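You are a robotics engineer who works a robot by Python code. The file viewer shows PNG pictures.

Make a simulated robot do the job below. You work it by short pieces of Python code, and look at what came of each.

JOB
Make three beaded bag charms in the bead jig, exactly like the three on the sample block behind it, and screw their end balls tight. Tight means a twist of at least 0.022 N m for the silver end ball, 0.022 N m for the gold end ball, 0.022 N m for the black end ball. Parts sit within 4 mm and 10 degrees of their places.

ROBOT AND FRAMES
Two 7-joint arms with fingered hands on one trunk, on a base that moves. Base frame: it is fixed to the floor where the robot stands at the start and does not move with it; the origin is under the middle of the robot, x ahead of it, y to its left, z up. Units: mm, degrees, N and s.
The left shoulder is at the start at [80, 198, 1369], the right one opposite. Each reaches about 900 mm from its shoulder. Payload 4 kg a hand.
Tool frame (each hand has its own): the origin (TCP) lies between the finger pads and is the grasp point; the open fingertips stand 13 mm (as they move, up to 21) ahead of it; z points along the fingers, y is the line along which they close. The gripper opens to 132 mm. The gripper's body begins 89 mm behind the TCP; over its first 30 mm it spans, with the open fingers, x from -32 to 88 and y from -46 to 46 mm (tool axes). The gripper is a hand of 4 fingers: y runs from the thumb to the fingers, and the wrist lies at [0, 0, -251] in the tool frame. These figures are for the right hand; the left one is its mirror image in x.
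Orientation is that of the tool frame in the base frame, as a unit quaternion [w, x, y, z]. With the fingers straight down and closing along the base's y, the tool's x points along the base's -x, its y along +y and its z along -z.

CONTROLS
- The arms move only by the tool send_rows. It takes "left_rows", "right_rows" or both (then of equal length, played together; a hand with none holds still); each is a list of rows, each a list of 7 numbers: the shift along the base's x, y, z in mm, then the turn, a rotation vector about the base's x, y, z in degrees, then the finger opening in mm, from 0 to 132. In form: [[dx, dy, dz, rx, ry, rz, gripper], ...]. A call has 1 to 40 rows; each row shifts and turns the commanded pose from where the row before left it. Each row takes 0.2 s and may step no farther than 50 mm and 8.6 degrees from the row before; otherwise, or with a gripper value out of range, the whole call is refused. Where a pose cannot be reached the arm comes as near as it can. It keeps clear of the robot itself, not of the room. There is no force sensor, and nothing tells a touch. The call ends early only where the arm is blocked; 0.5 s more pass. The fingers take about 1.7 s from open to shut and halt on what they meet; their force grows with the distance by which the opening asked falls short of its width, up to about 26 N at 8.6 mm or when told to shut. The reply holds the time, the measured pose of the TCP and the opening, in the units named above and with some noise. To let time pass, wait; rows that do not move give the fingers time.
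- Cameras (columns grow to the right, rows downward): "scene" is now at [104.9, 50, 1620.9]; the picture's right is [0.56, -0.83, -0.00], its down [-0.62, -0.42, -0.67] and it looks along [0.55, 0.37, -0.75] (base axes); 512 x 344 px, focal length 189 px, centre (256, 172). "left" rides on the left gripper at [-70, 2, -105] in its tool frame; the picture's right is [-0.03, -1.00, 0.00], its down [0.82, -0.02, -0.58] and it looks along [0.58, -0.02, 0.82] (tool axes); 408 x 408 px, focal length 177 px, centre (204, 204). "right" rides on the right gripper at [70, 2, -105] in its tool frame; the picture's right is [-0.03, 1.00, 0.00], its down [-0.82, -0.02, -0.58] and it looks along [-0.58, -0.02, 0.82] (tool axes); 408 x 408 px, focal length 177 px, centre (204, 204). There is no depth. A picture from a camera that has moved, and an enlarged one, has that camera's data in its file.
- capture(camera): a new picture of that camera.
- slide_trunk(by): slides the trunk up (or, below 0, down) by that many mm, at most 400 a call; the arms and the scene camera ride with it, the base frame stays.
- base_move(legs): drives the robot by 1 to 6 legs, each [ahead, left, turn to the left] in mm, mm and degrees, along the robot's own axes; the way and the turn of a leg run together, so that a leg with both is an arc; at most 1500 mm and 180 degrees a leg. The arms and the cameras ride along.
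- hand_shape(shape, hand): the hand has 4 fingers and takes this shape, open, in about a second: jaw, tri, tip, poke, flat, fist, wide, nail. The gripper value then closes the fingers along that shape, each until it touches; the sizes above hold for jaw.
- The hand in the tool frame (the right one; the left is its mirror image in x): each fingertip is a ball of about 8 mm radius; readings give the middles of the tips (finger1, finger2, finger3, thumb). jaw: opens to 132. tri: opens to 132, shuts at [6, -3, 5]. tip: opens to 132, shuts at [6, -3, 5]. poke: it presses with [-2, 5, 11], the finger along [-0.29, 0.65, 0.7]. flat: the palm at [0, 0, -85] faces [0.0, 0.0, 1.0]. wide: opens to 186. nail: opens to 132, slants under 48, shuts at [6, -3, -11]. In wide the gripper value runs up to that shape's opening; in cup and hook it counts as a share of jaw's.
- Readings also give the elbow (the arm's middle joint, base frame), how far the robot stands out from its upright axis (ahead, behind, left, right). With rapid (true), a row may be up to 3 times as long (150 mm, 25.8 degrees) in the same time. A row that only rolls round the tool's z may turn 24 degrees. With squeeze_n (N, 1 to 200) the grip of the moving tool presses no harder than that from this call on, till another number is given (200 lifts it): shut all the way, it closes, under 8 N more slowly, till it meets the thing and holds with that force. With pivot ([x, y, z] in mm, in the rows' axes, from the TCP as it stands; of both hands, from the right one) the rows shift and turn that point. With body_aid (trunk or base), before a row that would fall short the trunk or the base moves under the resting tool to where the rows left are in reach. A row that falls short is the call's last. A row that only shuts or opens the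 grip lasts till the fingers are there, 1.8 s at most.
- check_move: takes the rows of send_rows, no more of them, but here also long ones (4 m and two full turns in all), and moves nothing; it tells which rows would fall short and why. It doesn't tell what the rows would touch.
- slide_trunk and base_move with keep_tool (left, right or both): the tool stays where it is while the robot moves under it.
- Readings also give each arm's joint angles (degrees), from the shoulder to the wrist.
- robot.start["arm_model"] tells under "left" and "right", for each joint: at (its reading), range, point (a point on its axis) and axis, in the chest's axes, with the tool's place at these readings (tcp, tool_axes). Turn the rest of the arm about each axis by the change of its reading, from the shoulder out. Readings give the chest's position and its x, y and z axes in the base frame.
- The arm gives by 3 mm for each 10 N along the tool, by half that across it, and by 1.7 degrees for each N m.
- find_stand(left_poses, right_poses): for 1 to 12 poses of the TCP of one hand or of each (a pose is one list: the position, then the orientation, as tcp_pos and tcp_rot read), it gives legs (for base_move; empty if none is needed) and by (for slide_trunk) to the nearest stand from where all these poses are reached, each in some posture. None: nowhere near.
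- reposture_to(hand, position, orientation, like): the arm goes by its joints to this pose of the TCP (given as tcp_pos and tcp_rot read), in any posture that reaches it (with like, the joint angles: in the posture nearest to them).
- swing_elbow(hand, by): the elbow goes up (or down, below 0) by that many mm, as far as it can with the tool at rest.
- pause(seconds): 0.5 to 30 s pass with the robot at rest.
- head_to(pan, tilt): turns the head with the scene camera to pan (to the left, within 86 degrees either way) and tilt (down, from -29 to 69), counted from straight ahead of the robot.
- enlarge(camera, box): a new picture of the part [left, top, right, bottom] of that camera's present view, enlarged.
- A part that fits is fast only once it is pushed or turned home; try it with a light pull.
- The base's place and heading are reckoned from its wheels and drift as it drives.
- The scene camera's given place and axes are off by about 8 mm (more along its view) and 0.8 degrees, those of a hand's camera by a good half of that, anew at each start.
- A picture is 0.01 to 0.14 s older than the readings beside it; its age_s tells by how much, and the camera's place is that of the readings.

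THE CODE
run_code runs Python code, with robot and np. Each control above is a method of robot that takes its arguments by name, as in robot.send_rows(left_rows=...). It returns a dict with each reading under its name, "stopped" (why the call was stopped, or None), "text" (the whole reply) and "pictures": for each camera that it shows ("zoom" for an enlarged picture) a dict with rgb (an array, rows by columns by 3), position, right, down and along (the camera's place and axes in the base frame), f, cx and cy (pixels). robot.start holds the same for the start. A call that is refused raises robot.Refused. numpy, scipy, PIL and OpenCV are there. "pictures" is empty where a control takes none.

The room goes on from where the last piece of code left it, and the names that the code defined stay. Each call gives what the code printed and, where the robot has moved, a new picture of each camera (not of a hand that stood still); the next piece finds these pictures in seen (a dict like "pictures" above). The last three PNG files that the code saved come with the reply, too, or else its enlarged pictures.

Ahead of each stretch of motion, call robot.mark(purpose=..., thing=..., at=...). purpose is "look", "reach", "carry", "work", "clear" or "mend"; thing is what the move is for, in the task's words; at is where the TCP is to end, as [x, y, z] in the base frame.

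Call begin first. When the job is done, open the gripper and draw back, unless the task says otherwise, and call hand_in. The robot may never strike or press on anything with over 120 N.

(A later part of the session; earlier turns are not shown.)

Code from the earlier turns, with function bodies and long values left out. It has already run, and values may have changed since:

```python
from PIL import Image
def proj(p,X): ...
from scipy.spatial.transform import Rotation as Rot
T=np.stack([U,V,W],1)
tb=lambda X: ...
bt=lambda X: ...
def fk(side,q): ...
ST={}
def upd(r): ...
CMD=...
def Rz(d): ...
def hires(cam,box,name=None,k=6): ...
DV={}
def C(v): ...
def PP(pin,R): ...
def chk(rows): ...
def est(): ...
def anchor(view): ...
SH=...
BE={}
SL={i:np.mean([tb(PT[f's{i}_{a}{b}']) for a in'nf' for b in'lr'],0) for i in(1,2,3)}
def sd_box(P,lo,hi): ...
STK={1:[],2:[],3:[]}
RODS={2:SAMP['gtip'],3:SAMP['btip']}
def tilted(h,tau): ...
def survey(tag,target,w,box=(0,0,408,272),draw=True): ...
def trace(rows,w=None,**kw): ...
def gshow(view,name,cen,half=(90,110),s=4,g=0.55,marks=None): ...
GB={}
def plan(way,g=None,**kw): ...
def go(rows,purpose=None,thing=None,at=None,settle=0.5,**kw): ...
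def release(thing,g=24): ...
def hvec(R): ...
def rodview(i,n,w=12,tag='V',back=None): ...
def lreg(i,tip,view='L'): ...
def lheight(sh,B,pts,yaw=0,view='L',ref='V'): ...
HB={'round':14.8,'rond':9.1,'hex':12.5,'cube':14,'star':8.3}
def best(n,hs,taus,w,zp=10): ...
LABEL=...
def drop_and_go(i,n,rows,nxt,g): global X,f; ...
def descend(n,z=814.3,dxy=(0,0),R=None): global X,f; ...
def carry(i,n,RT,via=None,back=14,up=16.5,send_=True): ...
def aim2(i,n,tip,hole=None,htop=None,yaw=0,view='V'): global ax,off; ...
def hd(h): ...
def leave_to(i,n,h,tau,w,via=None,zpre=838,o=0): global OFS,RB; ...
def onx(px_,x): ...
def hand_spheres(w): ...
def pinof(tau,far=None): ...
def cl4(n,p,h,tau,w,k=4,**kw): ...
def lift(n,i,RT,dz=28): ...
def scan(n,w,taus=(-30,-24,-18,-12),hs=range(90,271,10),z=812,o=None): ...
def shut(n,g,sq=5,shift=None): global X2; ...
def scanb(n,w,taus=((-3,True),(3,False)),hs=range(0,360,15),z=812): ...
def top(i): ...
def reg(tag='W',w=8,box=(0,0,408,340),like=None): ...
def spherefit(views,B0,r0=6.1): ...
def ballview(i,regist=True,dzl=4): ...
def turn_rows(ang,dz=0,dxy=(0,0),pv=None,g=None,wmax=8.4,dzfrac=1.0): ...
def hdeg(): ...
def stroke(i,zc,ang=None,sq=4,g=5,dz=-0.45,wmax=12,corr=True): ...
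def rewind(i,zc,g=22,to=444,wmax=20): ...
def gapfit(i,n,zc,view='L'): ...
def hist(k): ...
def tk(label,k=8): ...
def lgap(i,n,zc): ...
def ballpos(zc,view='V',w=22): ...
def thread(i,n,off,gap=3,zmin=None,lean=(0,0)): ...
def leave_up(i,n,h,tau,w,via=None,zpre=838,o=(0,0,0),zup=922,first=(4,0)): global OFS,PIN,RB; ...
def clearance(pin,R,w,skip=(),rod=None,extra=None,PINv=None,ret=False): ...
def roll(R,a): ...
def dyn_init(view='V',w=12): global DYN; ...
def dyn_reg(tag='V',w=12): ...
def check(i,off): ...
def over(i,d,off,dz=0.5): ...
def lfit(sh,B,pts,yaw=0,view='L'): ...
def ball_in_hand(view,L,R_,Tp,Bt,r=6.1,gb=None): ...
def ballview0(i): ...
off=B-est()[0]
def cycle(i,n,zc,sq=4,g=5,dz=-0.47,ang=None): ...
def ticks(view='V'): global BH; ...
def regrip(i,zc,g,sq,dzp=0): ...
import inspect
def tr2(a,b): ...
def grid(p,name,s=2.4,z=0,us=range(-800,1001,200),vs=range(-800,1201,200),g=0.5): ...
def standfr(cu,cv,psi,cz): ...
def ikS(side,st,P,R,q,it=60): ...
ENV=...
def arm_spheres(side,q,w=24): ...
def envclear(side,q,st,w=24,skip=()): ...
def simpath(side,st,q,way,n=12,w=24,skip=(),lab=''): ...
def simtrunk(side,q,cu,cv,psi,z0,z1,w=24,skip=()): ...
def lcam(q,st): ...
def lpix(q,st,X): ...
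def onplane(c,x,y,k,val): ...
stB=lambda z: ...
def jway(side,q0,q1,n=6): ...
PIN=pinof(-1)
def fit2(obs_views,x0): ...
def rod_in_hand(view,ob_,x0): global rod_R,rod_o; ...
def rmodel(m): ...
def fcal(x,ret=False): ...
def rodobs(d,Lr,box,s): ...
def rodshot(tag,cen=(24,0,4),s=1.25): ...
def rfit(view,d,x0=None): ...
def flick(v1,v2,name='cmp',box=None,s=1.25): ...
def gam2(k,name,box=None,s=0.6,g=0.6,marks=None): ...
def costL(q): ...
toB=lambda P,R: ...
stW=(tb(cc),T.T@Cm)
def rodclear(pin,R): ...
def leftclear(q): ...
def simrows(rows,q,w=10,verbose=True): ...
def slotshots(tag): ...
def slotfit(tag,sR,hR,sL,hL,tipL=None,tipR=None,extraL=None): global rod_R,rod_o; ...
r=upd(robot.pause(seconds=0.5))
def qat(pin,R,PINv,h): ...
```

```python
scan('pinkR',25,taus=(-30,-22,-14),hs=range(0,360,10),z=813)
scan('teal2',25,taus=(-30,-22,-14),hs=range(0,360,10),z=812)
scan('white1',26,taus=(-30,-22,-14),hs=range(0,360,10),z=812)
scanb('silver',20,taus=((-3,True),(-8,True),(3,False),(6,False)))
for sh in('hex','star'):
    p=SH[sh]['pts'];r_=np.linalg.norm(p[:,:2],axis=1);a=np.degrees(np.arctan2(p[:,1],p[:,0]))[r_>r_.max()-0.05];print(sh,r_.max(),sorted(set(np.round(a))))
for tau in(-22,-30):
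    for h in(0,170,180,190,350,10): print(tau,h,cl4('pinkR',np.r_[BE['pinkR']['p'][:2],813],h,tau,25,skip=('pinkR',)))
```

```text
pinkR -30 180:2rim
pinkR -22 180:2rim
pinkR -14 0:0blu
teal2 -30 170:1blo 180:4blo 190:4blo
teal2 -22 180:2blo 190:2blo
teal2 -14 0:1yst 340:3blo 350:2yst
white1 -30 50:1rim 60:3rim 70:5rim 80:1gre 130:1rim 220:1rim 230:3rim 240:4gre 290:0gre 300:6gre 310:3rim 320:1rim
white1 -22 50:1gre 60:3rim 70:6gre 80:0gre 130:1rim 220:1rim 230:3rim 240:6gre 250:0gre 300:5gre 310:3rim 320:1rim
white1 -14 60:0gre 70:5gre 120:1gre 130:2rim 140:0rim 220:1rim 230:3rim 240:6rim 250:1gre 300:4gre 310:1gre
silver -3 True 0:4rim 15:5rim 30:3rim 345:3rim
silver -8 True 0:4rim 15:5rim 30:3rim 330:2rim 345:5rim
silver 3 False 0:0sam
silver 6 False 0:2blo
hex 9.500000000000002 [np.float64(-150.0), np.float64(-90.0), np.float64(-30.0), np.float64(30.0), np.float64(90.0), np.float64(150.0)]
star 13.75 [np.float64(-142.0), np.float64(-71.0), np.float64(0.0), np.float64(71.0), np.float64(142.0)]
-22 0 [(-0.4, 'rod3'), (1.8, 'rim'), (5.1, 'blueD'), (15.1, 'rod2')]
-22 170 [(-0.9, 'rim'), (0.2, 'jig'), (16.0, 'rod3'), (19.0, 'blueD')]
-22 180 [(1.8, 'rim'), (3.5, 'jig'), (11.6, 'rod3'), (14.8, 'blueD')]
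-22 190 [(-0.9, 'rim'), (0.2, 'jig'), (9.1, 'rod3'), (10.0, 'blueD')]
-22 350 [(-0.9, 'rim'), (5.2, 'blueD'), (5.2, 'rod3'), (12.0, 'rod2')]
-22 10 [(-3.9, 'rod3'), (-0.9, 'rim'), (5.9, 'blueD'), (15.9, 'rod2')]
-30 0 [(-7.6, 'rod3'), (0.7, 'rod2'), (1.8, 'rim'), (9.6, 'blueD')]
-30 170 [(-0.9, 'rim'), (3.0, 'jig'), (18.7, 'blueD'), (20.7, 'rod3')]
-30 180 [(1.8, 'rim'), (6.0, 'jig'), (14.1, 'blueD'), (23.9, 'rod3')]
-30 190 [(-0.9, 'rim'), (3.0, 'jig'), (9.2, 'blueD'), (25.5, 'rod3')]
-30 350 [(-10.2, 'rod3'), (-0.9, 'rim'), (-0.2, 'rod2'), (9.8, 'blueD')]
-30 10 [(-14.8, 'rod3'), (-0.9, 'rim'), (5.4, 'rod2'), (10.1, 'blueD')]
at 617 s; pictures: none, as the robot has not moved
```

```python
i=1;n='pinkR';pe,Re=est();RB=tilted(180,-26);OFS=np.zeros(3)
pre=np.r_[BE[n]['p'][:2]+[1,0],838]
way=[(pe+[-4,1,30],Re),(pe+[-4,3,85],Re),(np.array([725,368,935]),tilted(345,-55)),(np.array([775,335,928]),tilted(285,-28)),(np.array([785,280,895]),tilted(220,-26)),(np.array([770,252,862]),tilted(186,-26)),(pre,RB)]
rows=plan(way,25,wmax=8,vmax=36,blend=0.8);qR=np.array(ST['right_joint angles'])
def simrows(rows,q,w=24,rod=None):
    p,R,_=CMD['right'];out=[]
    for x in rows:
        p=p+np.array(x[:3]);R=Rot.from_rotvec(np.radians(x[3:6])).as_matrix()@R
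        q,e=ikS('right',stW,tb(p),T.T@R,q,it=15);pin=tb(p+R@PIN);c,k=clearance(pin,T.T@R,w,rod=rod)
        S=arm_spheres('right',q,w)[:21];W=stW[0]+S[:,:3]@stW[1].T
        ca=min((sd_box(W,*ENV[k_])-S[:,3]).min() for k_ in('top','stuff','samp'))
        print(np.round(pin),np.round(q),'e%.0f'%e,'hand %.0f%s'%(c,k),'arm %.0f'%ca,'left %.0f'%leftclear(q),'J3',np.round(fk('right',q)[2][2]))
    return q
_=simrows(rows,qR,25);print(chk(rows))
```

```text
[678. 370. 853.] [-73.  -7.  27.  48.  60. 115. -12.] e0 hand 3rod2 arm 52 left 66 J3 [  71. -220. -166.]
[676. 371. 883.] [-73. -12.  32.  53.  58. 116. -19.] e0 hand 5rod1 arm 80 left 72 J3 [  67. -233. -164.]
[678. 371. 914.] [-73. -16.  37.  58.  58. 117. -25.] e0 hand 11rod1 arm 85 left 83 J3 [  64. -244. -161.]
[685. 371. 926.] [-71. -17.  41.  61.  62. 118. -30.] e0 hand 19rod2 arm 85 left 55 J3 [  61. -247. -160.]
[696. 370. 929.] [-67. -17.  44.  63.  68. 119. -35.] e0 hand 20rod2 arm 82 left 32 J3 [  58. -246. -160.]
[708. 369. 931.] [-63. -17.  47.  64.  74. 121. -40.] e0 hand 24rod2 arm 83 left 20 J3 [  55. -242. -161.]
[719. 368. 934.] [-59. -15.  49.  63.  78. 124. -45.] e0 hand 30rod2 arm 88 left 21 J3 [  54. -237. -162.]
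[728. 366. 934.] [-55. -13.  51.  60.  80. 128. -46.] e0 hand 33rod2 arm 92 left 28 J3 [  55. -231. -164.]
[733. 363. 934.] [-53. -11.  53.  57.  80. 133. -45.] e0 hand 33rod2 arm 95 left 37 J3 [  58. -224. -165.]
[738. 359. 933.] [-50.  -9.  55.  53.  81. 137. -43.] e0 hand 34rod2 arm 100 left 53 J3 [  61. -219. -166.]
[744. 356. 932.] [-47.  -7.  57.  48.  82. 141. -41.] e0 hand 35rod2 arm 106 left 72 J3 [  63. -214. -167.]
[750. 352. 931.] [-44.  -5.  60.  43.  84. 144. -38.] e0 hand 37rod2 arm 111 left 96 J3 [  66. -210. -167.]
[756. 348. 930.] [-41.  -4.  63.  38.  87. 145. -34.] e0 hand 40rod2 arm 115 left 122 J3 [  69. -206. -168.]
[763. 344. 930.] [-38.  -2.  65.  33.  91. 146. -30.] e0 hand 44rod2 arm 119 left 147 J3 [  72. -203. -168.]
[770. 339. 929.] [-34.  -1.  68.  28.  95. 147. -26.] e0 hand 48rod2 arm 123 left 173 J3 [  75. -200. -168.]
[775. 334. 927.] [-31.   1.  69.  24.  99. 147. -21.] e0 hand 51rod2 arm 124 left 193 J3 [  79. -198. -168.]
[777. 328. 923.] [-30.   2.  69.  20. 101. 147. -14.] e0 hand 51rod2 arm 120 left 195 J3 [  83. -196. -168.]
[778. 323. 919.] [-28.   4.  69.  17. 103. 148.  -8.] e0 hand 49rod2 arm 116 left 195 J3 [  87. -194. -168.]
[780. 316. 915.] [-26.   4.  69.  16. 105. 149.  -2.] e0 hand 46rod2 arm 113 left 195 J3 [  89. -193. -167.]
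[781. 310. 911.] [-24.   5.  69.  15. 108. 149.   4.] e0 hand 43rod2 arm 109 left 195 J3 [  90. -193. -167.]
[782. 303. 907.] [-22.   5.  69.  14. 110. 150.  10.] e0 hand 41rod2 arm 105 left 195 J3 [  90. -194. -167.]
[784. 296. 903.] [-20.   4.  69.  14. 113. 150.  16.] e0 hand 40rod2 arm 102 left 195 J3 [  89. -195. -167.]
[784. 288. 899.] [-18.   3.  70.  15. 116. 150.  23.] e0 hand 40rod2 arm 98 left 195 J3 [  86. -196. -168.]
[784. 281. 894.] [-15.   1.  70.  16. 119. 149.  29.] e0 hand 40rod2 arm 93 left 195 J3 [  81. -198. -168.]
[782. 274. 888.] [-13.  -1.  70.  17. 123. 148.  36.] e0 hand 39rod2 arm 87 left 195 J3 [  76. -199. -168.]
[779. 268. 880.] [-12.  -3.  70.  20. 126. 147.  44.] e0 hand 37rod2 arm 79 left 195 J3 [  69. -201. -168.]
[775. 261. 872.] [-10.  -6.  70.  23. 130. 145.  51.] e0 hand 34rod2 arm 71 left 195 J3 [  61. -202. -167.]
[771. 255. 863.] [ -8.  -9.  69.  27. 134. 143.  59.] e0 hand 32rod2 arm 62 left 195 J3 [  52. -203. -166.]
[763. 249. 848.] [ -7. -11.  67.  31. 139. 140.  67.] e0 hand 27rod3 arm 46 left 195 J3 [  44. -203. -165.]
[759. 247. 838.] [ -6. -13.  65.  33. 141. 138.  71.] e0 hand 17pinkR arm 37 left 195 J3 [  41. -203. -164.]
True
at 617 s; pictures: scene
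```

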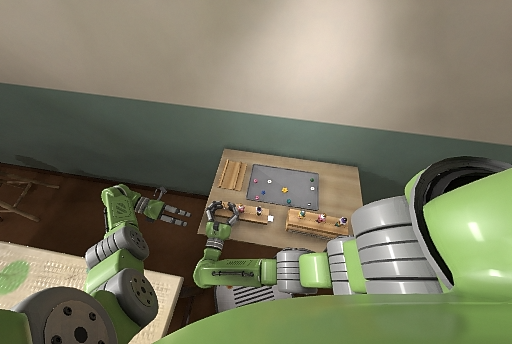

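```python
way[2]=(np.array([732,362,938]),tilted(358,-48))
rows=plan(way,25,wmax=8.2,vmax=34,blend=0.8)
for x in rows[:4]: x[6]=21
import io,contextlib
buf=io.StringIO()
with contextlib.redirect_stdout(buf): _=simrows(rows,qR,22)
print('\n'.join(buf.getvalue().split('\n')[:11]))
r=go(rows,'reach',LABEL[n],PP(np.r_[BE[n]['p'][:2],814],RB)[0]);print(r['chest position'])
X,f=survey('V',n,25,box=(0,68,408,340))
def lv1(tag='L',s=1.0):
    hires('left',[204,0,408,136],tag);DV[tag]=DV['LU'].copy();gam2(tag,'l',box=(150,40,1100,500),s=s);GB[tag]=(150,40,s)
DV['LUold']=DV['LU'].copy();DV['LU']=DV['LU1'].copy();lv1()
```

```text
[678. 370. 852.] [-73.  -7.  27.  48.  60. 115. -12.] e0 hand 4rod1 arm 51 left 66 J3 [  71. -220. -167.]
[676. 371. 881.] [-73. -12.  32.  53.  59. 116. -19.] e0 hand 3rod1 arm 78 left 71 J3 [  67. -232. -164.]
[677. 371. 912.] [-73. -16.  36.  58.  58. 117. -24.] e0 hand 9rod1 arm 85 left 82 J3 [  64. -243. -162.]
[684. 370. 926.] [-71. -20.  41.  63.  64. 115. -30.] e0 hand 18rod2 arm 86 left 63 J3 [  59. -253. -158.]
[696. 368. 929.] [-67. -23.  45.  68.  73. 112. -34.] e0 hand 18rod2 arm 84 left 47 J3 [  52. -259. -155.]
[709. 366. 932.] [-62. -24.  48.  72.  82. 110. -40.] e0 hand 23rod2 arm 87 left 43 J3 [  45. -261. -153.]
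[721. 364. 935.] [-57. -25.  51.  74.  90. 110. -47.] e0 hand 32rod2 arm 95 left 53 J3 [  38. -259. -152.]
[731. 361. 937.] [-52. -24.  54.  74.  96. 113. -53.] e0 hand 39rod2 arm 105 left 69 J3 [  35. -253. -153.]
[736. 359. 937.] [-51. -21.  55.  70.  94. 119. -51.] e0 hand 38rod2 arm 107 left 69 J3 [  40. -245. -157.]
[739. 357. 936.] [-49. -18.  56.  65.  92. 125. -49.] e0 hand 37rod2 arm 109 left 74 J3 [  44. -238. -160.]
[743. 355. 934.] [-47. -15.  57.  60.  90. 130. -47.] e0 hand 37rod2 arm 110 left 81 J3 [  48. -231. -162.]
t 623.9 rows 31 read [759.99 249.67 836.25] est [759.03 247.39 838.  ] open 24.0 q [-6.3, -2.0, 33.3, 64.2, 123.7, 160.6, 54.7]
[242.8, 291.7, 1359.5]
pnp V [-2.24 -2.05 -1.81  0.01 -0.03 -0.  ] rms 0.81 max 1.2
used ['blueD', 'pinkR'] | pinch [758.67 245.73 837.37] | bead [758.4  247.34 811.4 ] map diff [ 0.37 -0.04  0.  ] yaw 0.0 scale 1.019 inl 0.98
at 624 s; pictures: scene, right, fits.png, l.png
```

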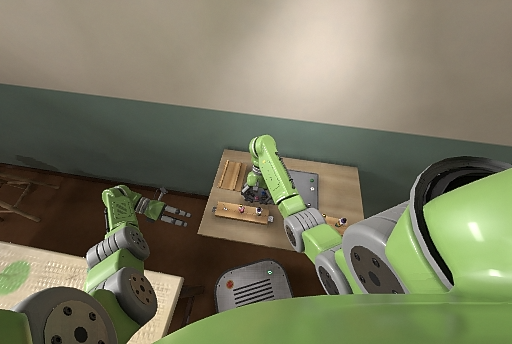

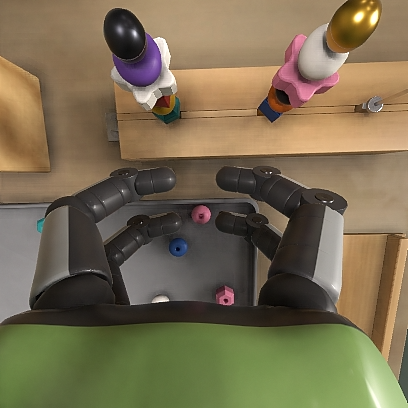

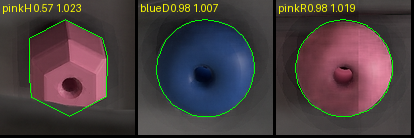

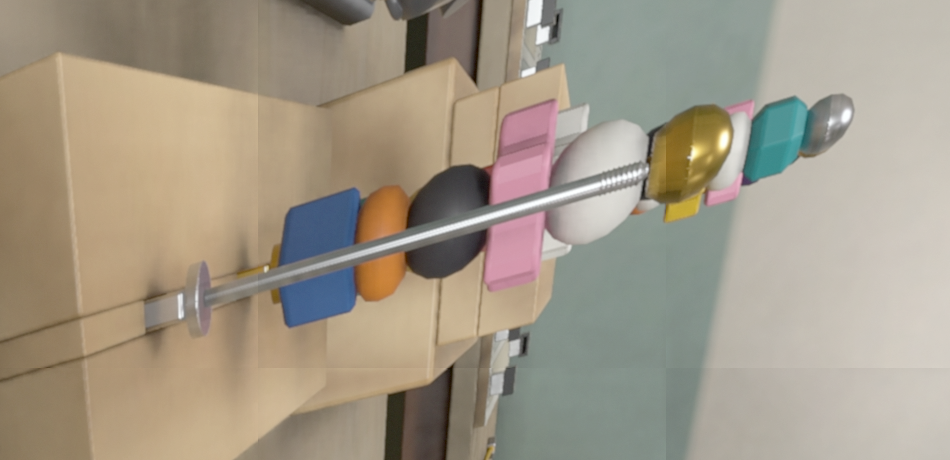

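```python
descend(n,z=813.2,dxy=(0.6,0));print(ST['right_fingertips'])
```

```text
t 625.4 rows 3 read [760.17 250.32 813.02] est [759.   247.34 813.2 ] open 24.7 q [-6.4, 0.7, 27.6, 63.7, 132.0, 150.6, 62.5]
pnp V [-2.57 -0.33 -0.87 -0.02  0.    0.  ] rms 1.52 max 2.8
used ['teal2', 'blueD', 'pinkR'] | pinch [759.24 246.48 813.36] | bead [758.5  247.31 811.4 ] map diff [ 0.47 -0.08  0.  ] yaw 0.0 scale 1.017 inl 0.95
bead - pinch [-0.74  0.82 -1.96]
[[18.8, 21.0, -10.8], [-17.6, 19.9, -10.9], [-18.0, -19.7, -11.6], [18.0, -20.8, -10.9]]
at 627 s; pictures: scene, right, v.png
```

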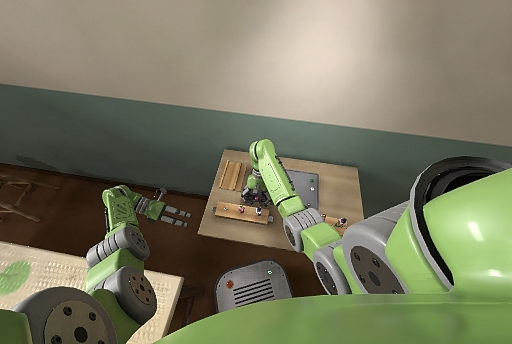

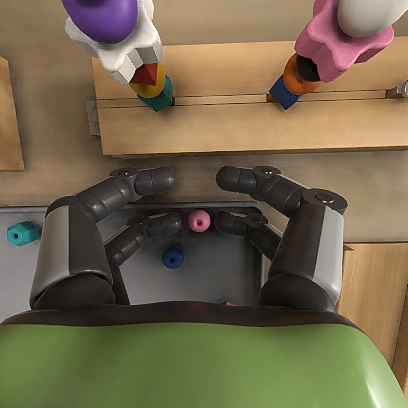

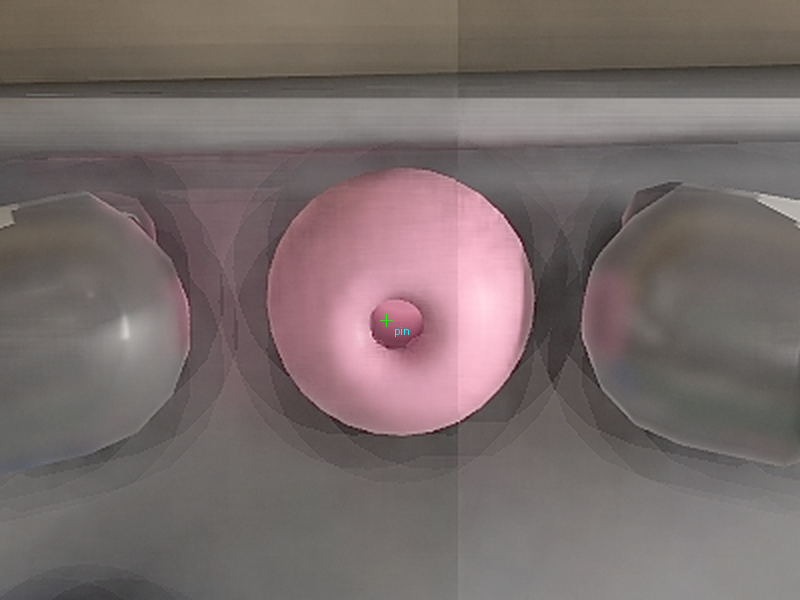

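```python
shut(n,9,3.5,shift=(-0.7,0.8,0));Image.open('g.png').save('g0.png')
RT=tilted(125,-26);print([ (h,[int(x) for x in(qat([679.3,369,915],tilted(h,-26),PIN,h)[1],*qat([679.3,369,915],tilted(h,-26),PIN,h)[0][5:])],cl4(n,np.array([679.3,369,848]),h,-26,24,k=1,rod=1)) for h in(115,120,125,130,135)])
lift(n,1,RT)
```

```text
628.3 13.9 [[17.8, 12.4, -12.9], [-17.7, 14.9, -11.1], [-17.8, -14.8, -10.9], [17.2, -13.7, -12.2]]
628.9 14.0 [[17.8, 12.4, -12.9], [-17.7, 14.9, -11.1], [-17.8, -14.8, -10.9], [17.2, -13.7, -12.2]]
[(115, [0, 129, 165], [(7.2, 'rod2')]), (120, [0, 132, 158], [(6.5, 'rod2')]), (125, [0, 134, 152], [(5.5, 'rod2')]), (130, [0, 137, 145], [(3.0, 'rod2')]), (135, [0, 139, 138], [(1.0, 'rod2')])]
t 630.8 rows 4 read [758.8  251.99 841.12] est [758.54 247.28 841.36] open 14.0 q [-6.6, -3.3, 36.6, 62.0, 124.7, 159.5, 55.9]
[[17.8, 12.4, -12.9], [-17.7, 14.9, -11.1], [-17.8, -14.8, -10.9], [17.3, -15.5, -12.2]]
at 631 s; pictures: scene, right, g0.png, g.png
```

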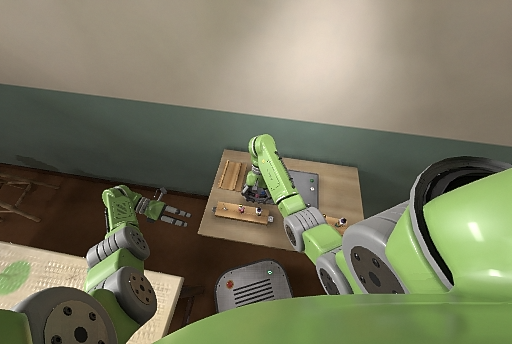

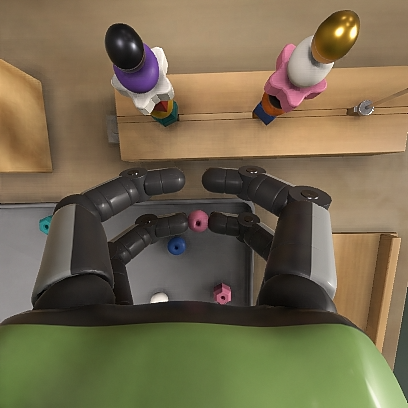

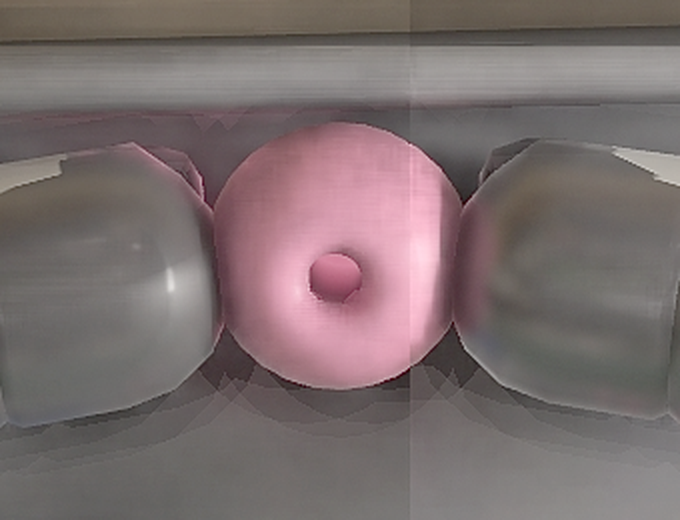

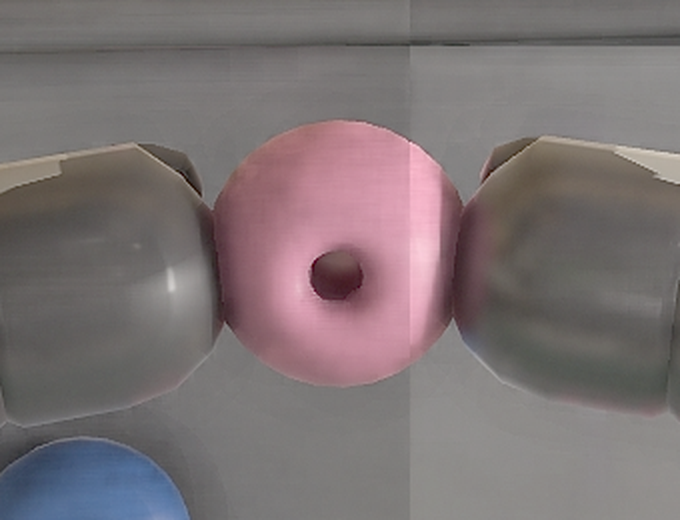

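```python
RT=tilted(120,-26)
via=[(np.array([770,290,895]),tilted(160,-26)),(np.array([740,350,915]),tilted(130,-26))]
rows=carry(1,n,RT,via=via,back=13,up=15,send_=False);_=simrows(rows,np.array(ST['right_joint angles']),14,rod=1);print(chk(rows))
```

```text
10 (17, 'rod2')
[760. 253. 849.] [ -7.  -6.  45.  56. 128. 157.  61.] e0 hand 22rod3 arm 48 left 195 J3 [  59. -201. -167.]
[764. 267. 866.] [ -7.  -7.  51.  53. 133. 155.  70.] e0 hand 24rod3 arm 65 left 195 J3 [  56. -202. -167.]
[768. 283. 886.] [ -7.  -8.  54.  52. 137. 153.  81.] e0 hand 35rod2 arm 75 left 195 J3 [  54. -202. -166.]
[766. 298. 897.] [ -8.  -8.  54.  55. 142. 150.  92.] e0 hand 32rod2 arm 75 left 195 J3 [  53. -203. -166.]
[759. 313. 903.] [ -9.  -9.  52.  60. 146. 147. 105.] e0 hand 24rod2 arm 71 left 195 J3 [  51. -203. -166.]
[752. 328. 908.] [-11.  -9.  48.  66. 151. 143. 117.] e0 hand 25rod2 arm 67 left 182 J3 [  51. -204. -166.]
[743. 342. 912.] [-13.  -9.  44.  73. 154. 139. 130.] e0 hand 28rod2 arm 63 left 169 J3 [  52. -205. -166.]
[723. 352. 914.] [-16. -11.  40.  81. 156. 135. 143.] e0 hand 18rod2 arm 60 left 152 J3 [  48. -208. -165.]
[697. 356. 912.] [-20. -13.  36.  89. 158. 132. 153.] e0 hand 18rod2 arm 62 left 135 J3 [  43. -211. -164.]
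[686. 358. 911.] [-21. -12.  32.  93. 158. 131. 157.] e0 hand 24rod2 arm 61 left 129 J3 [  43. -212. -164.]
True
at 631 s; pictures: scene
```

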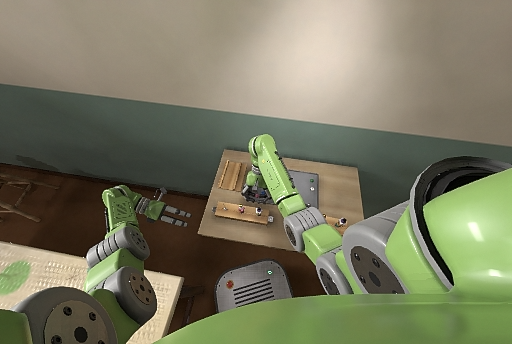

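```python
LBOX=[272,0,408,68]
for k in('rodview','check','ballview','ballview0','lgap'):
    src=inspect.getsource(globals()[k]).replace('[272,68,340,136] if i>1 else [272,0,340,136]','LBOX');exec(src,globals())
src=inspect.getsource(thread);src=src[:src.index('    lview(')]+'    lv1()\n';exec(src,globals())
src=inspect.getsource(drop_and_go).replace('lview()','lv1()');exec(src,globals())
go(rows);rodview(1,n)
```

```text
t 633.8 rows 10 read [688.06 360.43 908.93] est [685.8  357.74 911.  ] open 13.9 q [-21.3, -6.9, 20.4, 100.4, 157.8, 131.3, 157.0]
used [] pinch [686.78 359.76 908.44]
at 634 s; pictures: scene, right, v.png, l.png
```

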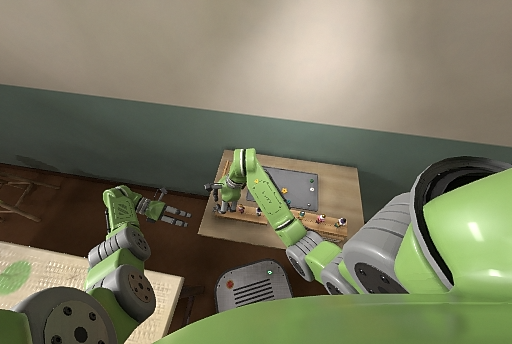

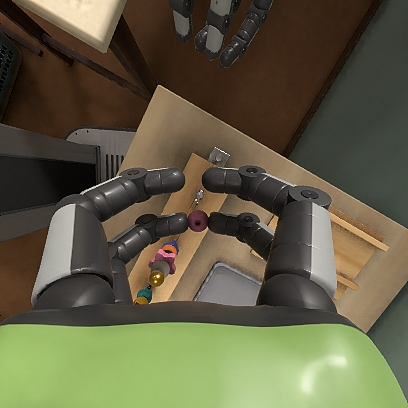

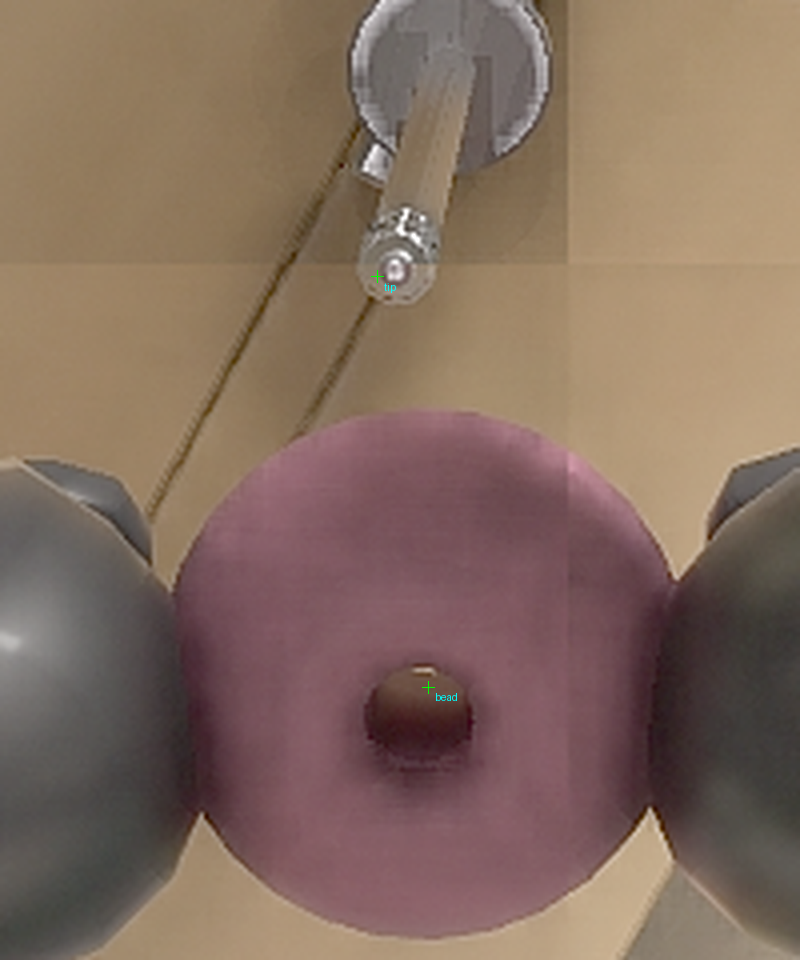

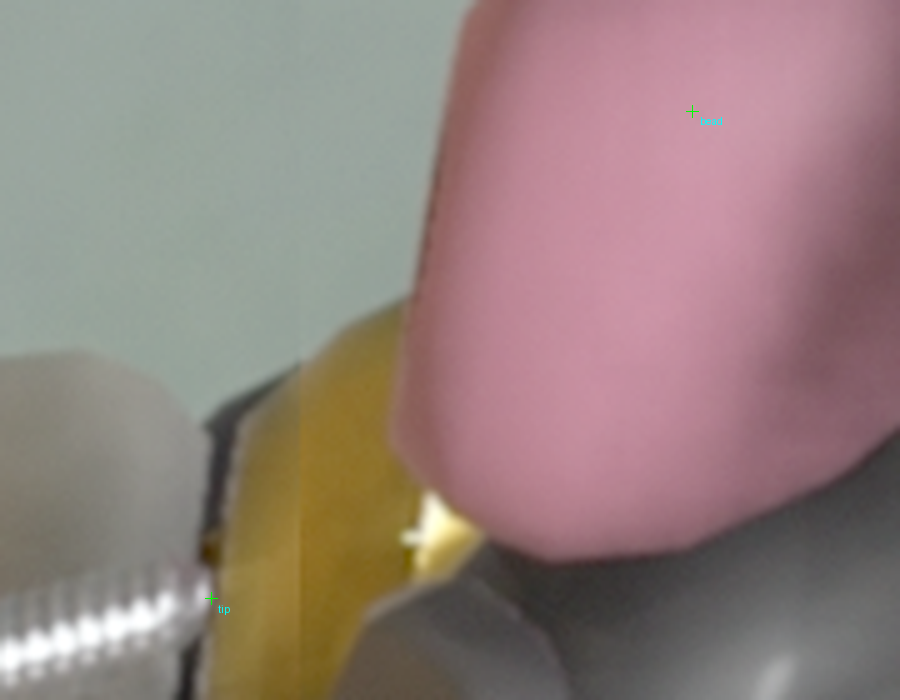

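```python
d=aim2(1,n,(396,270),(419,715),6.0)
lreg(1,(212,588));B=lheight('round',est()[0]+off,[(400,380),(425,230),(455,50),(550,563),(690,548),(460,520)])
print('B',B,'above tip',B[2]-HB['round']/2-RODS[1][2],'shift',RODS[1]-B)
```

```text
tip [679.74 369.52 896.  ] moved [0.44 0.52 0.  ]
bead [686.35 360.37 906.48] off [-0.43  0.61 -1.96] yaw -0.0 scale 0.986 inl 0.72 lean [-0.5   1.58] shift [-6.67  9.35 -3.08]
left shift [-0.02 -0.15 -0.13  0.    0.   -0.  ]
along ray [-0.76] res [-0.8  -2.17  0.86  2.19  1.46  2.06]
B [686.28 360.55 907.22] above tip 3.8184523363905782 shift [ -6.54   8.97 -11.22]
at 634 s; pictures: fits.png
```

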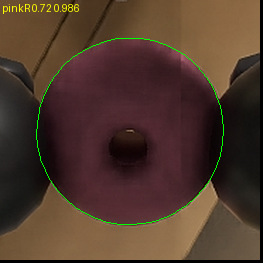

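```python
off=B-est()[0];over(1,np.array([-6.6,9.15,0]),off,dz=-1.0)
```

```text
landmarks ['whiteR']
t 635.2 rows 3 read [681.05 368.25 909.83] est [680.18 368.91 907.44] open 13.9 q [-23.0, -6.4, 20.1, 100.2, 158.2, 130.2, 159.1]
dyn ['d_whiteR'] [-0.13  1.12 -0.43 -0.04 -0.01 -0.01] rms 0.10
bead - tip [ 0.36 -0.88 10.85]
at 635 s; pictures: scene, right, v.png, l.png
```

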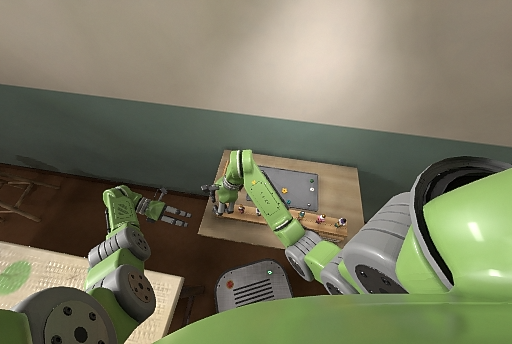

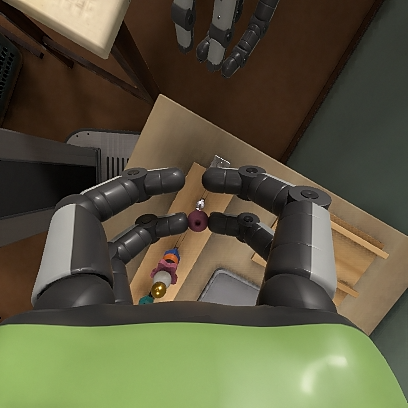

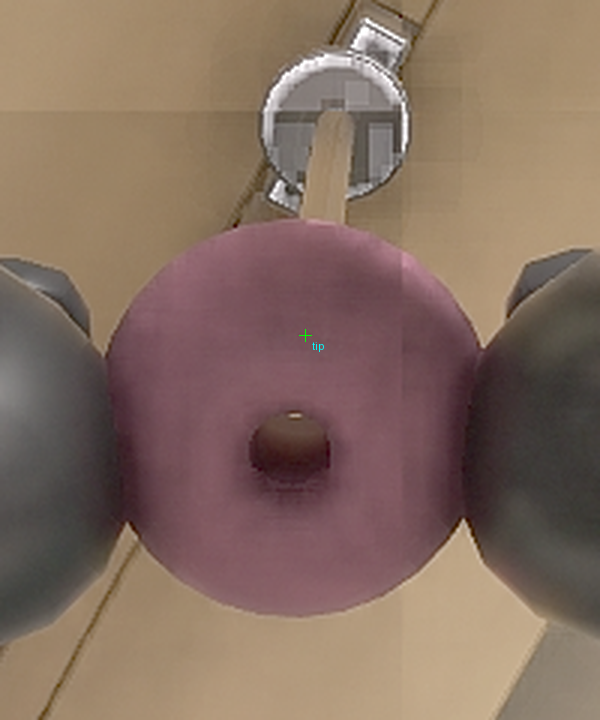

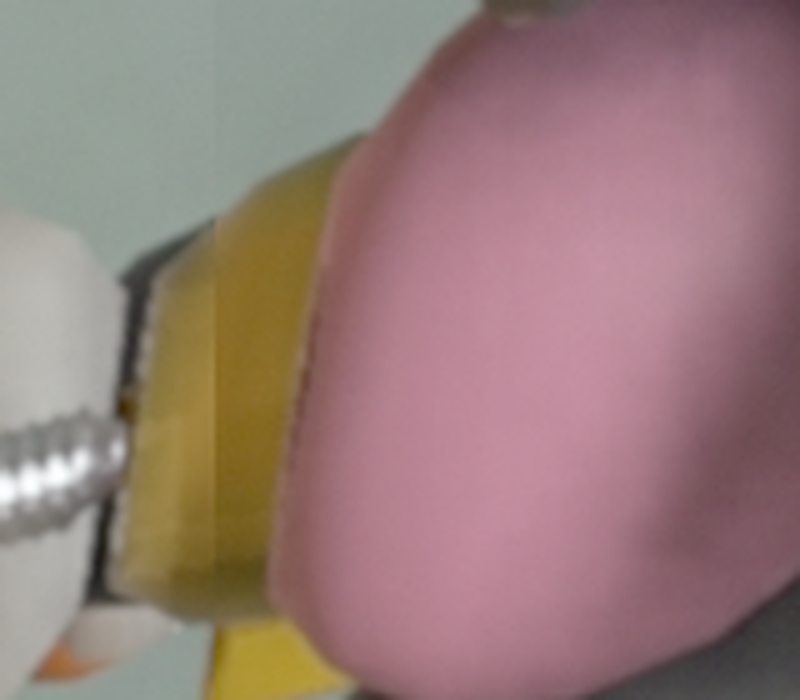

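```python
thread(1,n,off,gap=3);print(ST['right_fingertips'])
```

```text
right hand would fall short: row 7 (row 7: joint 5 at its end (1 is at the shoulder); short by 4.0 mm and 0.0 degrees; another posture of the arm reaches the last pose; with body_aid the robot looks for a place from which the rows are in reach)
right fingertips at the last pose, as now bent (base frame): [[466.0, 632.0, 867.0], [493.0, 615.0, 849.0], [476.0, 592.0, 849.0], [450.0, 611.0, 866.0]]
Traceback (most recent call last):
  File "code320", line 2, in <module>
    thread(1,n,off,gap=3);print(ST['right_fingertips'])
    ~~~~~~^^^^^^^^^^^^^^^
  File "code112", line 5, in go
    if not chk(rows): raise RuntimeError('not in reach')
                      ^^^^^^^^^^^^^^^^^^^^^^^^^^^^^^^^^^
RuntimeError: not in reach
at 635 s; pictures: scene
```

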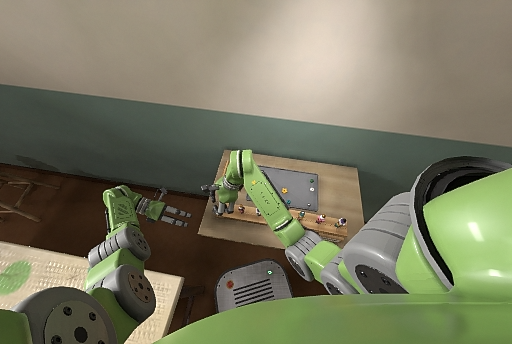

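```python
def thread_rows(i,n,off,gap=3,dh=0,zmin=None):
    pe,Re=est();hb=HB[BE[n]['sh']]/2;t_=RODS[i];z1=t_[2]+hb+1;z3=top(i)+gap+hb
    if zmin: z3=max(z3,zmin+off[2])
    if (pe+off)[2]<z1+0.5: z1=(pe+off)[2]-1
    return plan([(np.r_[t_[:2],z1]-off,Re),(np.r_[t_[:2],z3]-Rz(dh)@off,Rz(dh)@Re)],vmax=10,blend=0,nmin=3)
for dh,gap in((0,12),(5,3),(5,6),(8,3)):
    rows=thread_rows(1,n,off,gap,dh);print(dh,gap,chk(rows),min(trace(rows,w=24,rod=1)))
```

```text
0 12 True (9, 'rod2')
5 3 True (5, 'rod2')
5 6 True (5, 'rod2')
8 3 True (3, 'rod2')
at 635 s; pictures: scene
```

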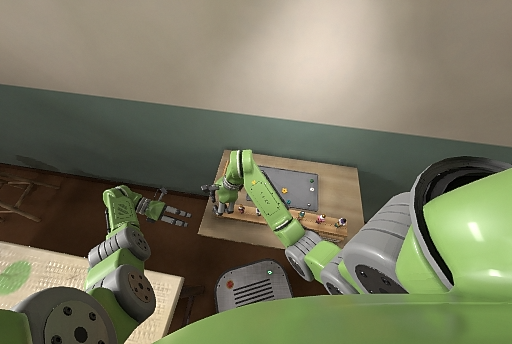

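```python
def thread(i,n,off,gap=3,zmin=None,dh=0):
    r=go(thread_rows(i,n,off,gap,dh,zmin))
    hires('right',[136,136,272,272],'V7');anchor('V7');gshow('V7','v',proj(C('V7'),bt(est()[0]+off)),half=(130,130),s=2.5);lv1()
thread(1,n,off,gap=4,dh=5)
scan('white2',26,taus=(-14,-18),hs=range(120,200,10))
```

```text
t 637.7 rows 8 read [679.95 370.42 851.07] est [680.31 368.77 848.62] open 13.9 q [-23.0, -2.0, 10.3, 97.0, 164.2, 120.9, 157.1]
white2 -14 120:8blu 130:8pin 140:7pin 150:7pin 160:8pin 170:13pin 180:10pin 190:8pin
white2 -18 120:11blu 130:10pin 140:9pin 150:9pin 160:10pin 170:14pin 180:10pin 190:8pin
at 638 s; pictures: scene, right, v.png, l.png
```

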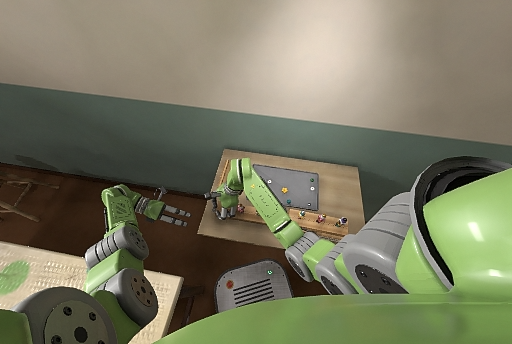

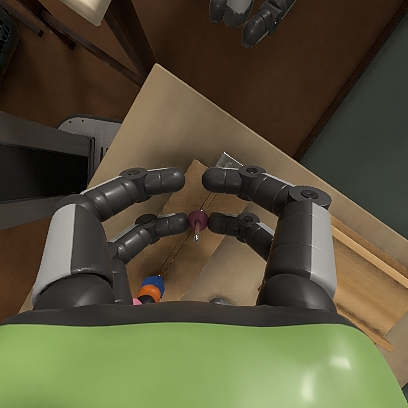

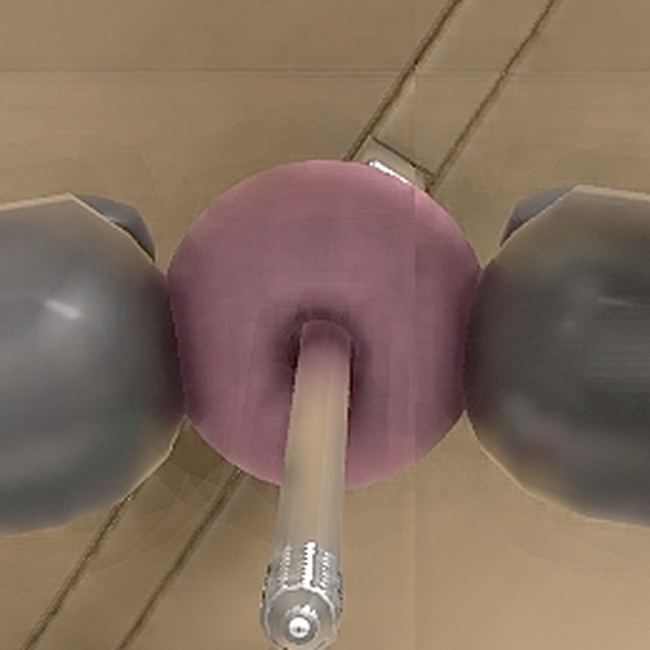

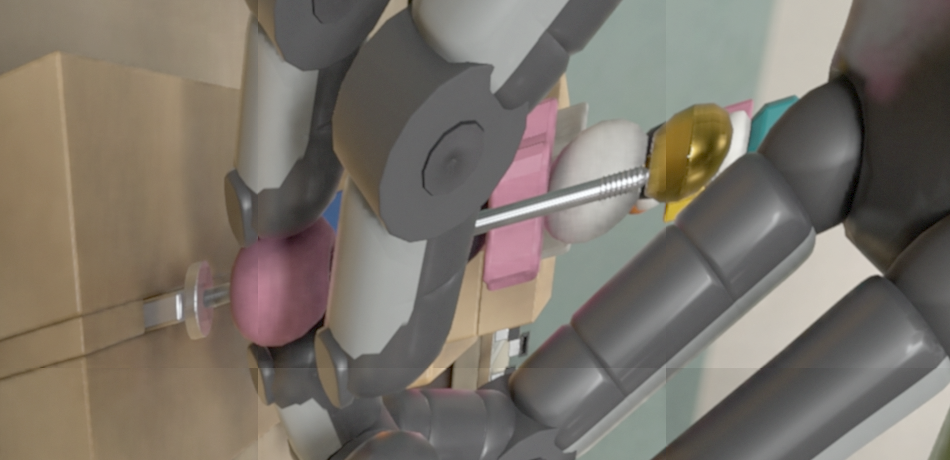

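```python
rows=leave_up(1,'white2',128,-15,26,first=(2,2))
for x in rows[:3]: x[6]=23
drop_and_go(1,'pinkR',rows,'white2',23);n='white2'
```

```text
12 (6, 'rod2') True
released 638.6 21.2
t 642.0 rows 12 read [848.56 207.98 840.26] est [849.66 205.26 838.  ] open 24.8 q [5.1, 4.6, 15.9, 82.1, 144.2, 135.9, 115.5]
pnp V [-2.31  0.88  1.04 -0.02 -0.01 -0.05] rms 0.57 max 0.9
used ['white2', 'pinkH', 'blueD'] | pinch [848.79 204.64 839.92] | bead [849.57 205.29 808.55] map diff [-0.09  0.03  0.  ] yaw 360.0 scale 1.019 inl 1.00
at 642 s; pictures: scene, right, fits.png, l.png
```

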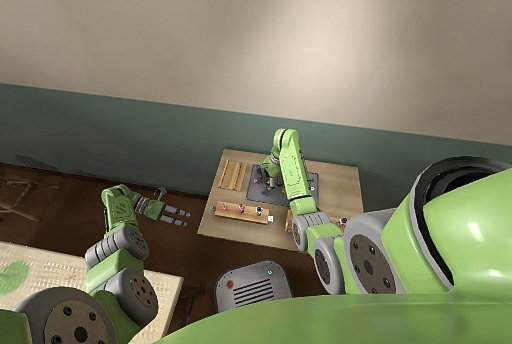

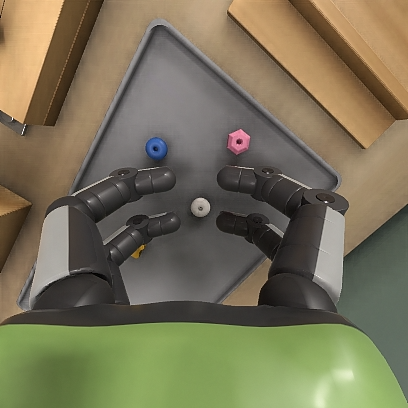

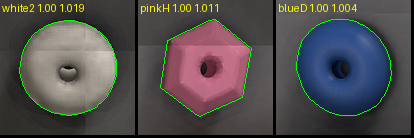

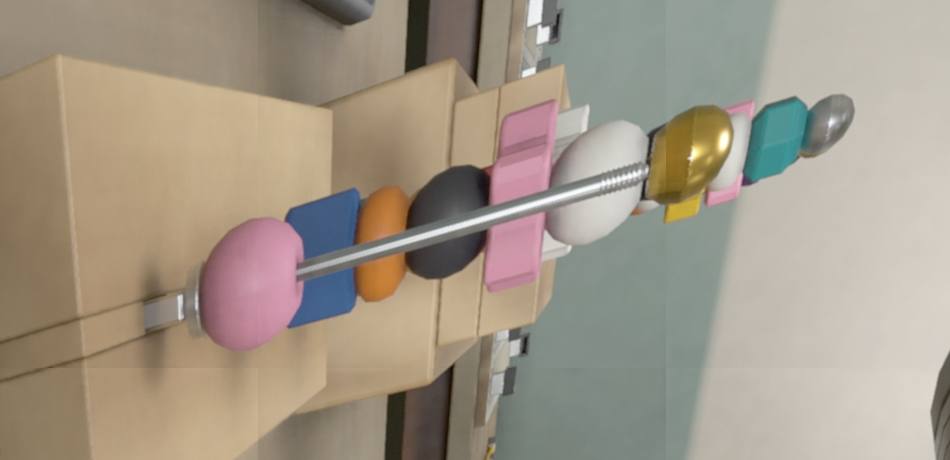

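```python
descend(n,z=812.2);print(ST['right_fingertips'])
```

```text
t 643.6 rows 3 read [850.02 210.06 813.62] est [849.57 205.29 812.2 ] open 25.0 q [4.7, 6.1, 12.3, 79.8, 148.9, 128.0, 119.3]
pnp V [-2.4   1.11  0.39 -0.03  0.   -0.08] rms 0.85 max 1.4
used ['white2', 'pinkH', 'blueD'] | pinch [849.35 206.71 813.18] | bead [849.56 205.36 808.55] map diff [-0.11  0.1   0.  ] yaw 360.0 scale 1.021 inl 1.00
bead - pinch [ 0.21 -1.34 -4.63]
[[18.0, 20.2, -10.3], [-18.3, 21.0, -10.6], [-18.0, -21.9, -11.0], [18.1, -20.7, -10.6]]
at 644 s; pictures: scene, right, v.png
```

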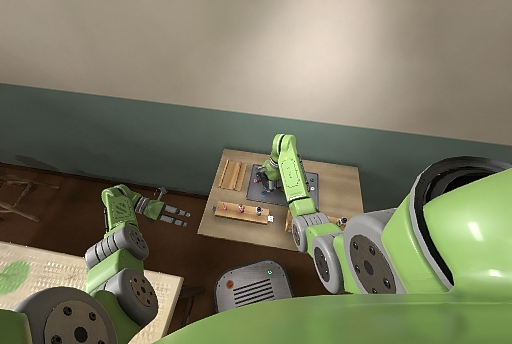

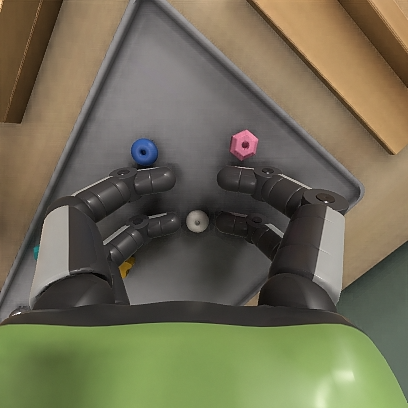

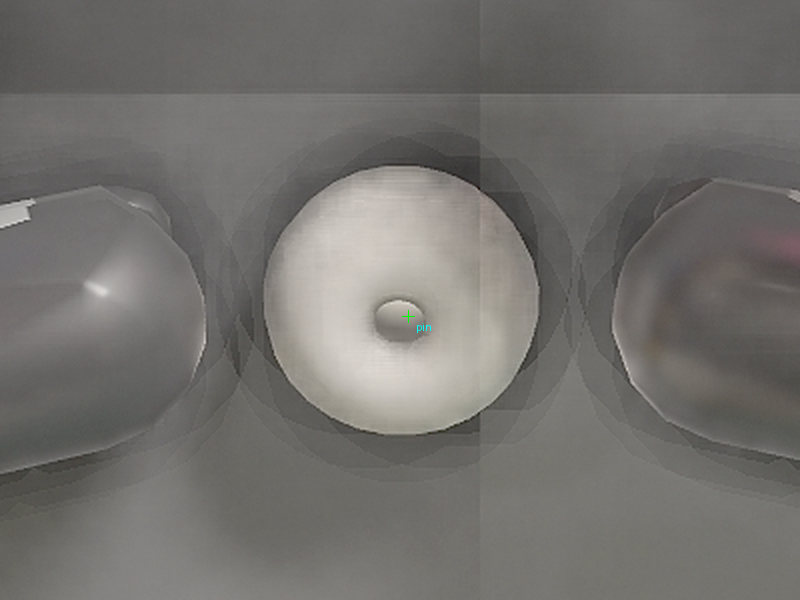

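```python
shut(n,8,4,shift=(0.3,-1.4,-0.8));Image.open('g.png').save('g0.png')
RT=tilted(126,-15);lift(n,1,RT)
```

```text
646.3 11.3 [[17.8, 8.5, -13.6], [-19.0, 13.8, -11.0], [-18.2, -13.7, -11.2], [18.6, -13.1, -13.0]]
646.9 11.1 [[17.8, 8.5, -13.6], [-19.0, 13.8, -11.0], [-18.2, -13.7, -11.2], [18.6, -13.1, -13.0]]
t 649.6 rows 4 read [851.11 208.2  839.44] est [849.65 205.31 840.38] open 10.6 q [5.1, 4.6, 16.0, 82.1, 144.0, 135.9, 114.9]
[[17.8, 8.5, -13.6], [-19.0, 13.8, -11.0], [-18.2, -13.7, -11.2], [18.6, -13.1, -13.0]]
at 650 s; pictures: scene, right, g0.png, g.png
```

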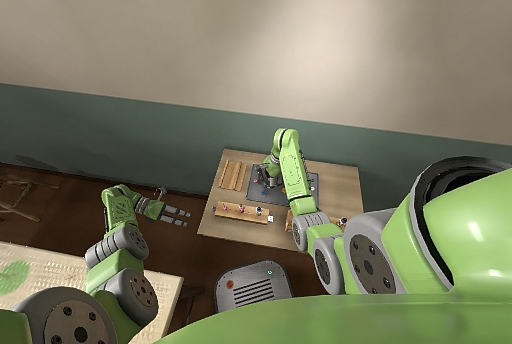

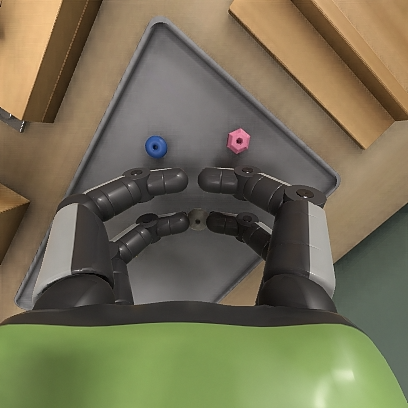

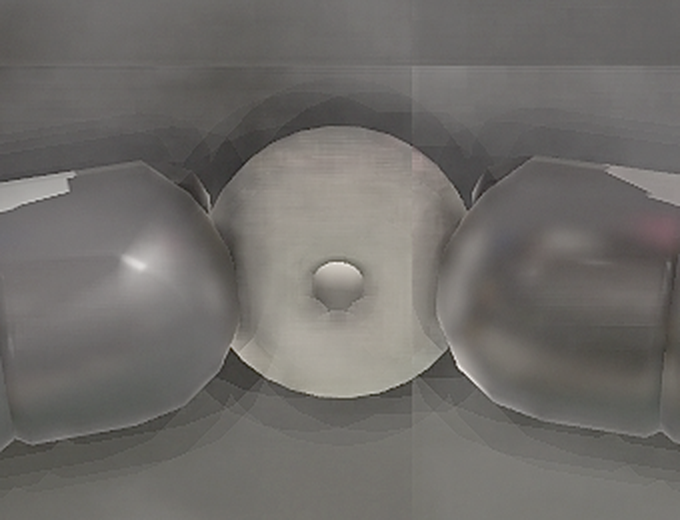

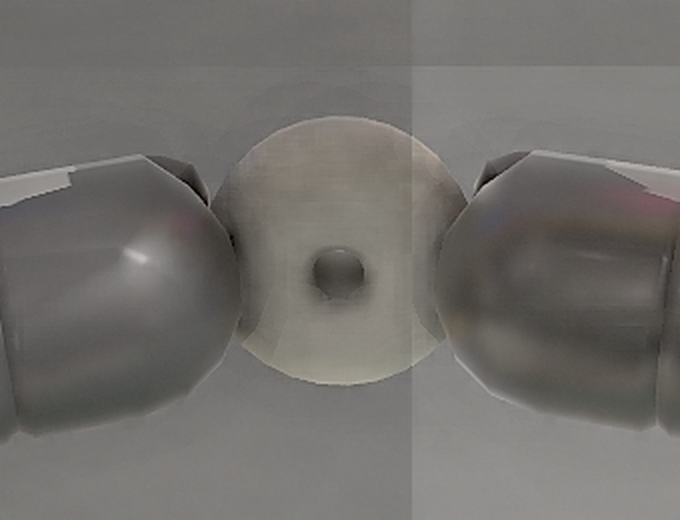

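```python
rows=carry(1,n,RT,via=[(np.array([765,325,902]),tilted(127,-15))],back=14,up=13.5)
```

```text
10 (11, 'rod2')
t 652.5 rows 10 read [688.85 361.78 907.73] est [687.97 358.19 909.5 ] open 10.6 q [-27.3, -2.2, 20.6, 98.0, 137.9, 145.1, 144.9]
pnp V [-1.54  0.8   0.03 -0.02 -0.04  0.01] rms 0.29 max 0.4
used ['pinkH', 'blueD'] pinch [687.32 357.82 908.76]
at 653 s; pictures: scene, right, v.png, l.png
```

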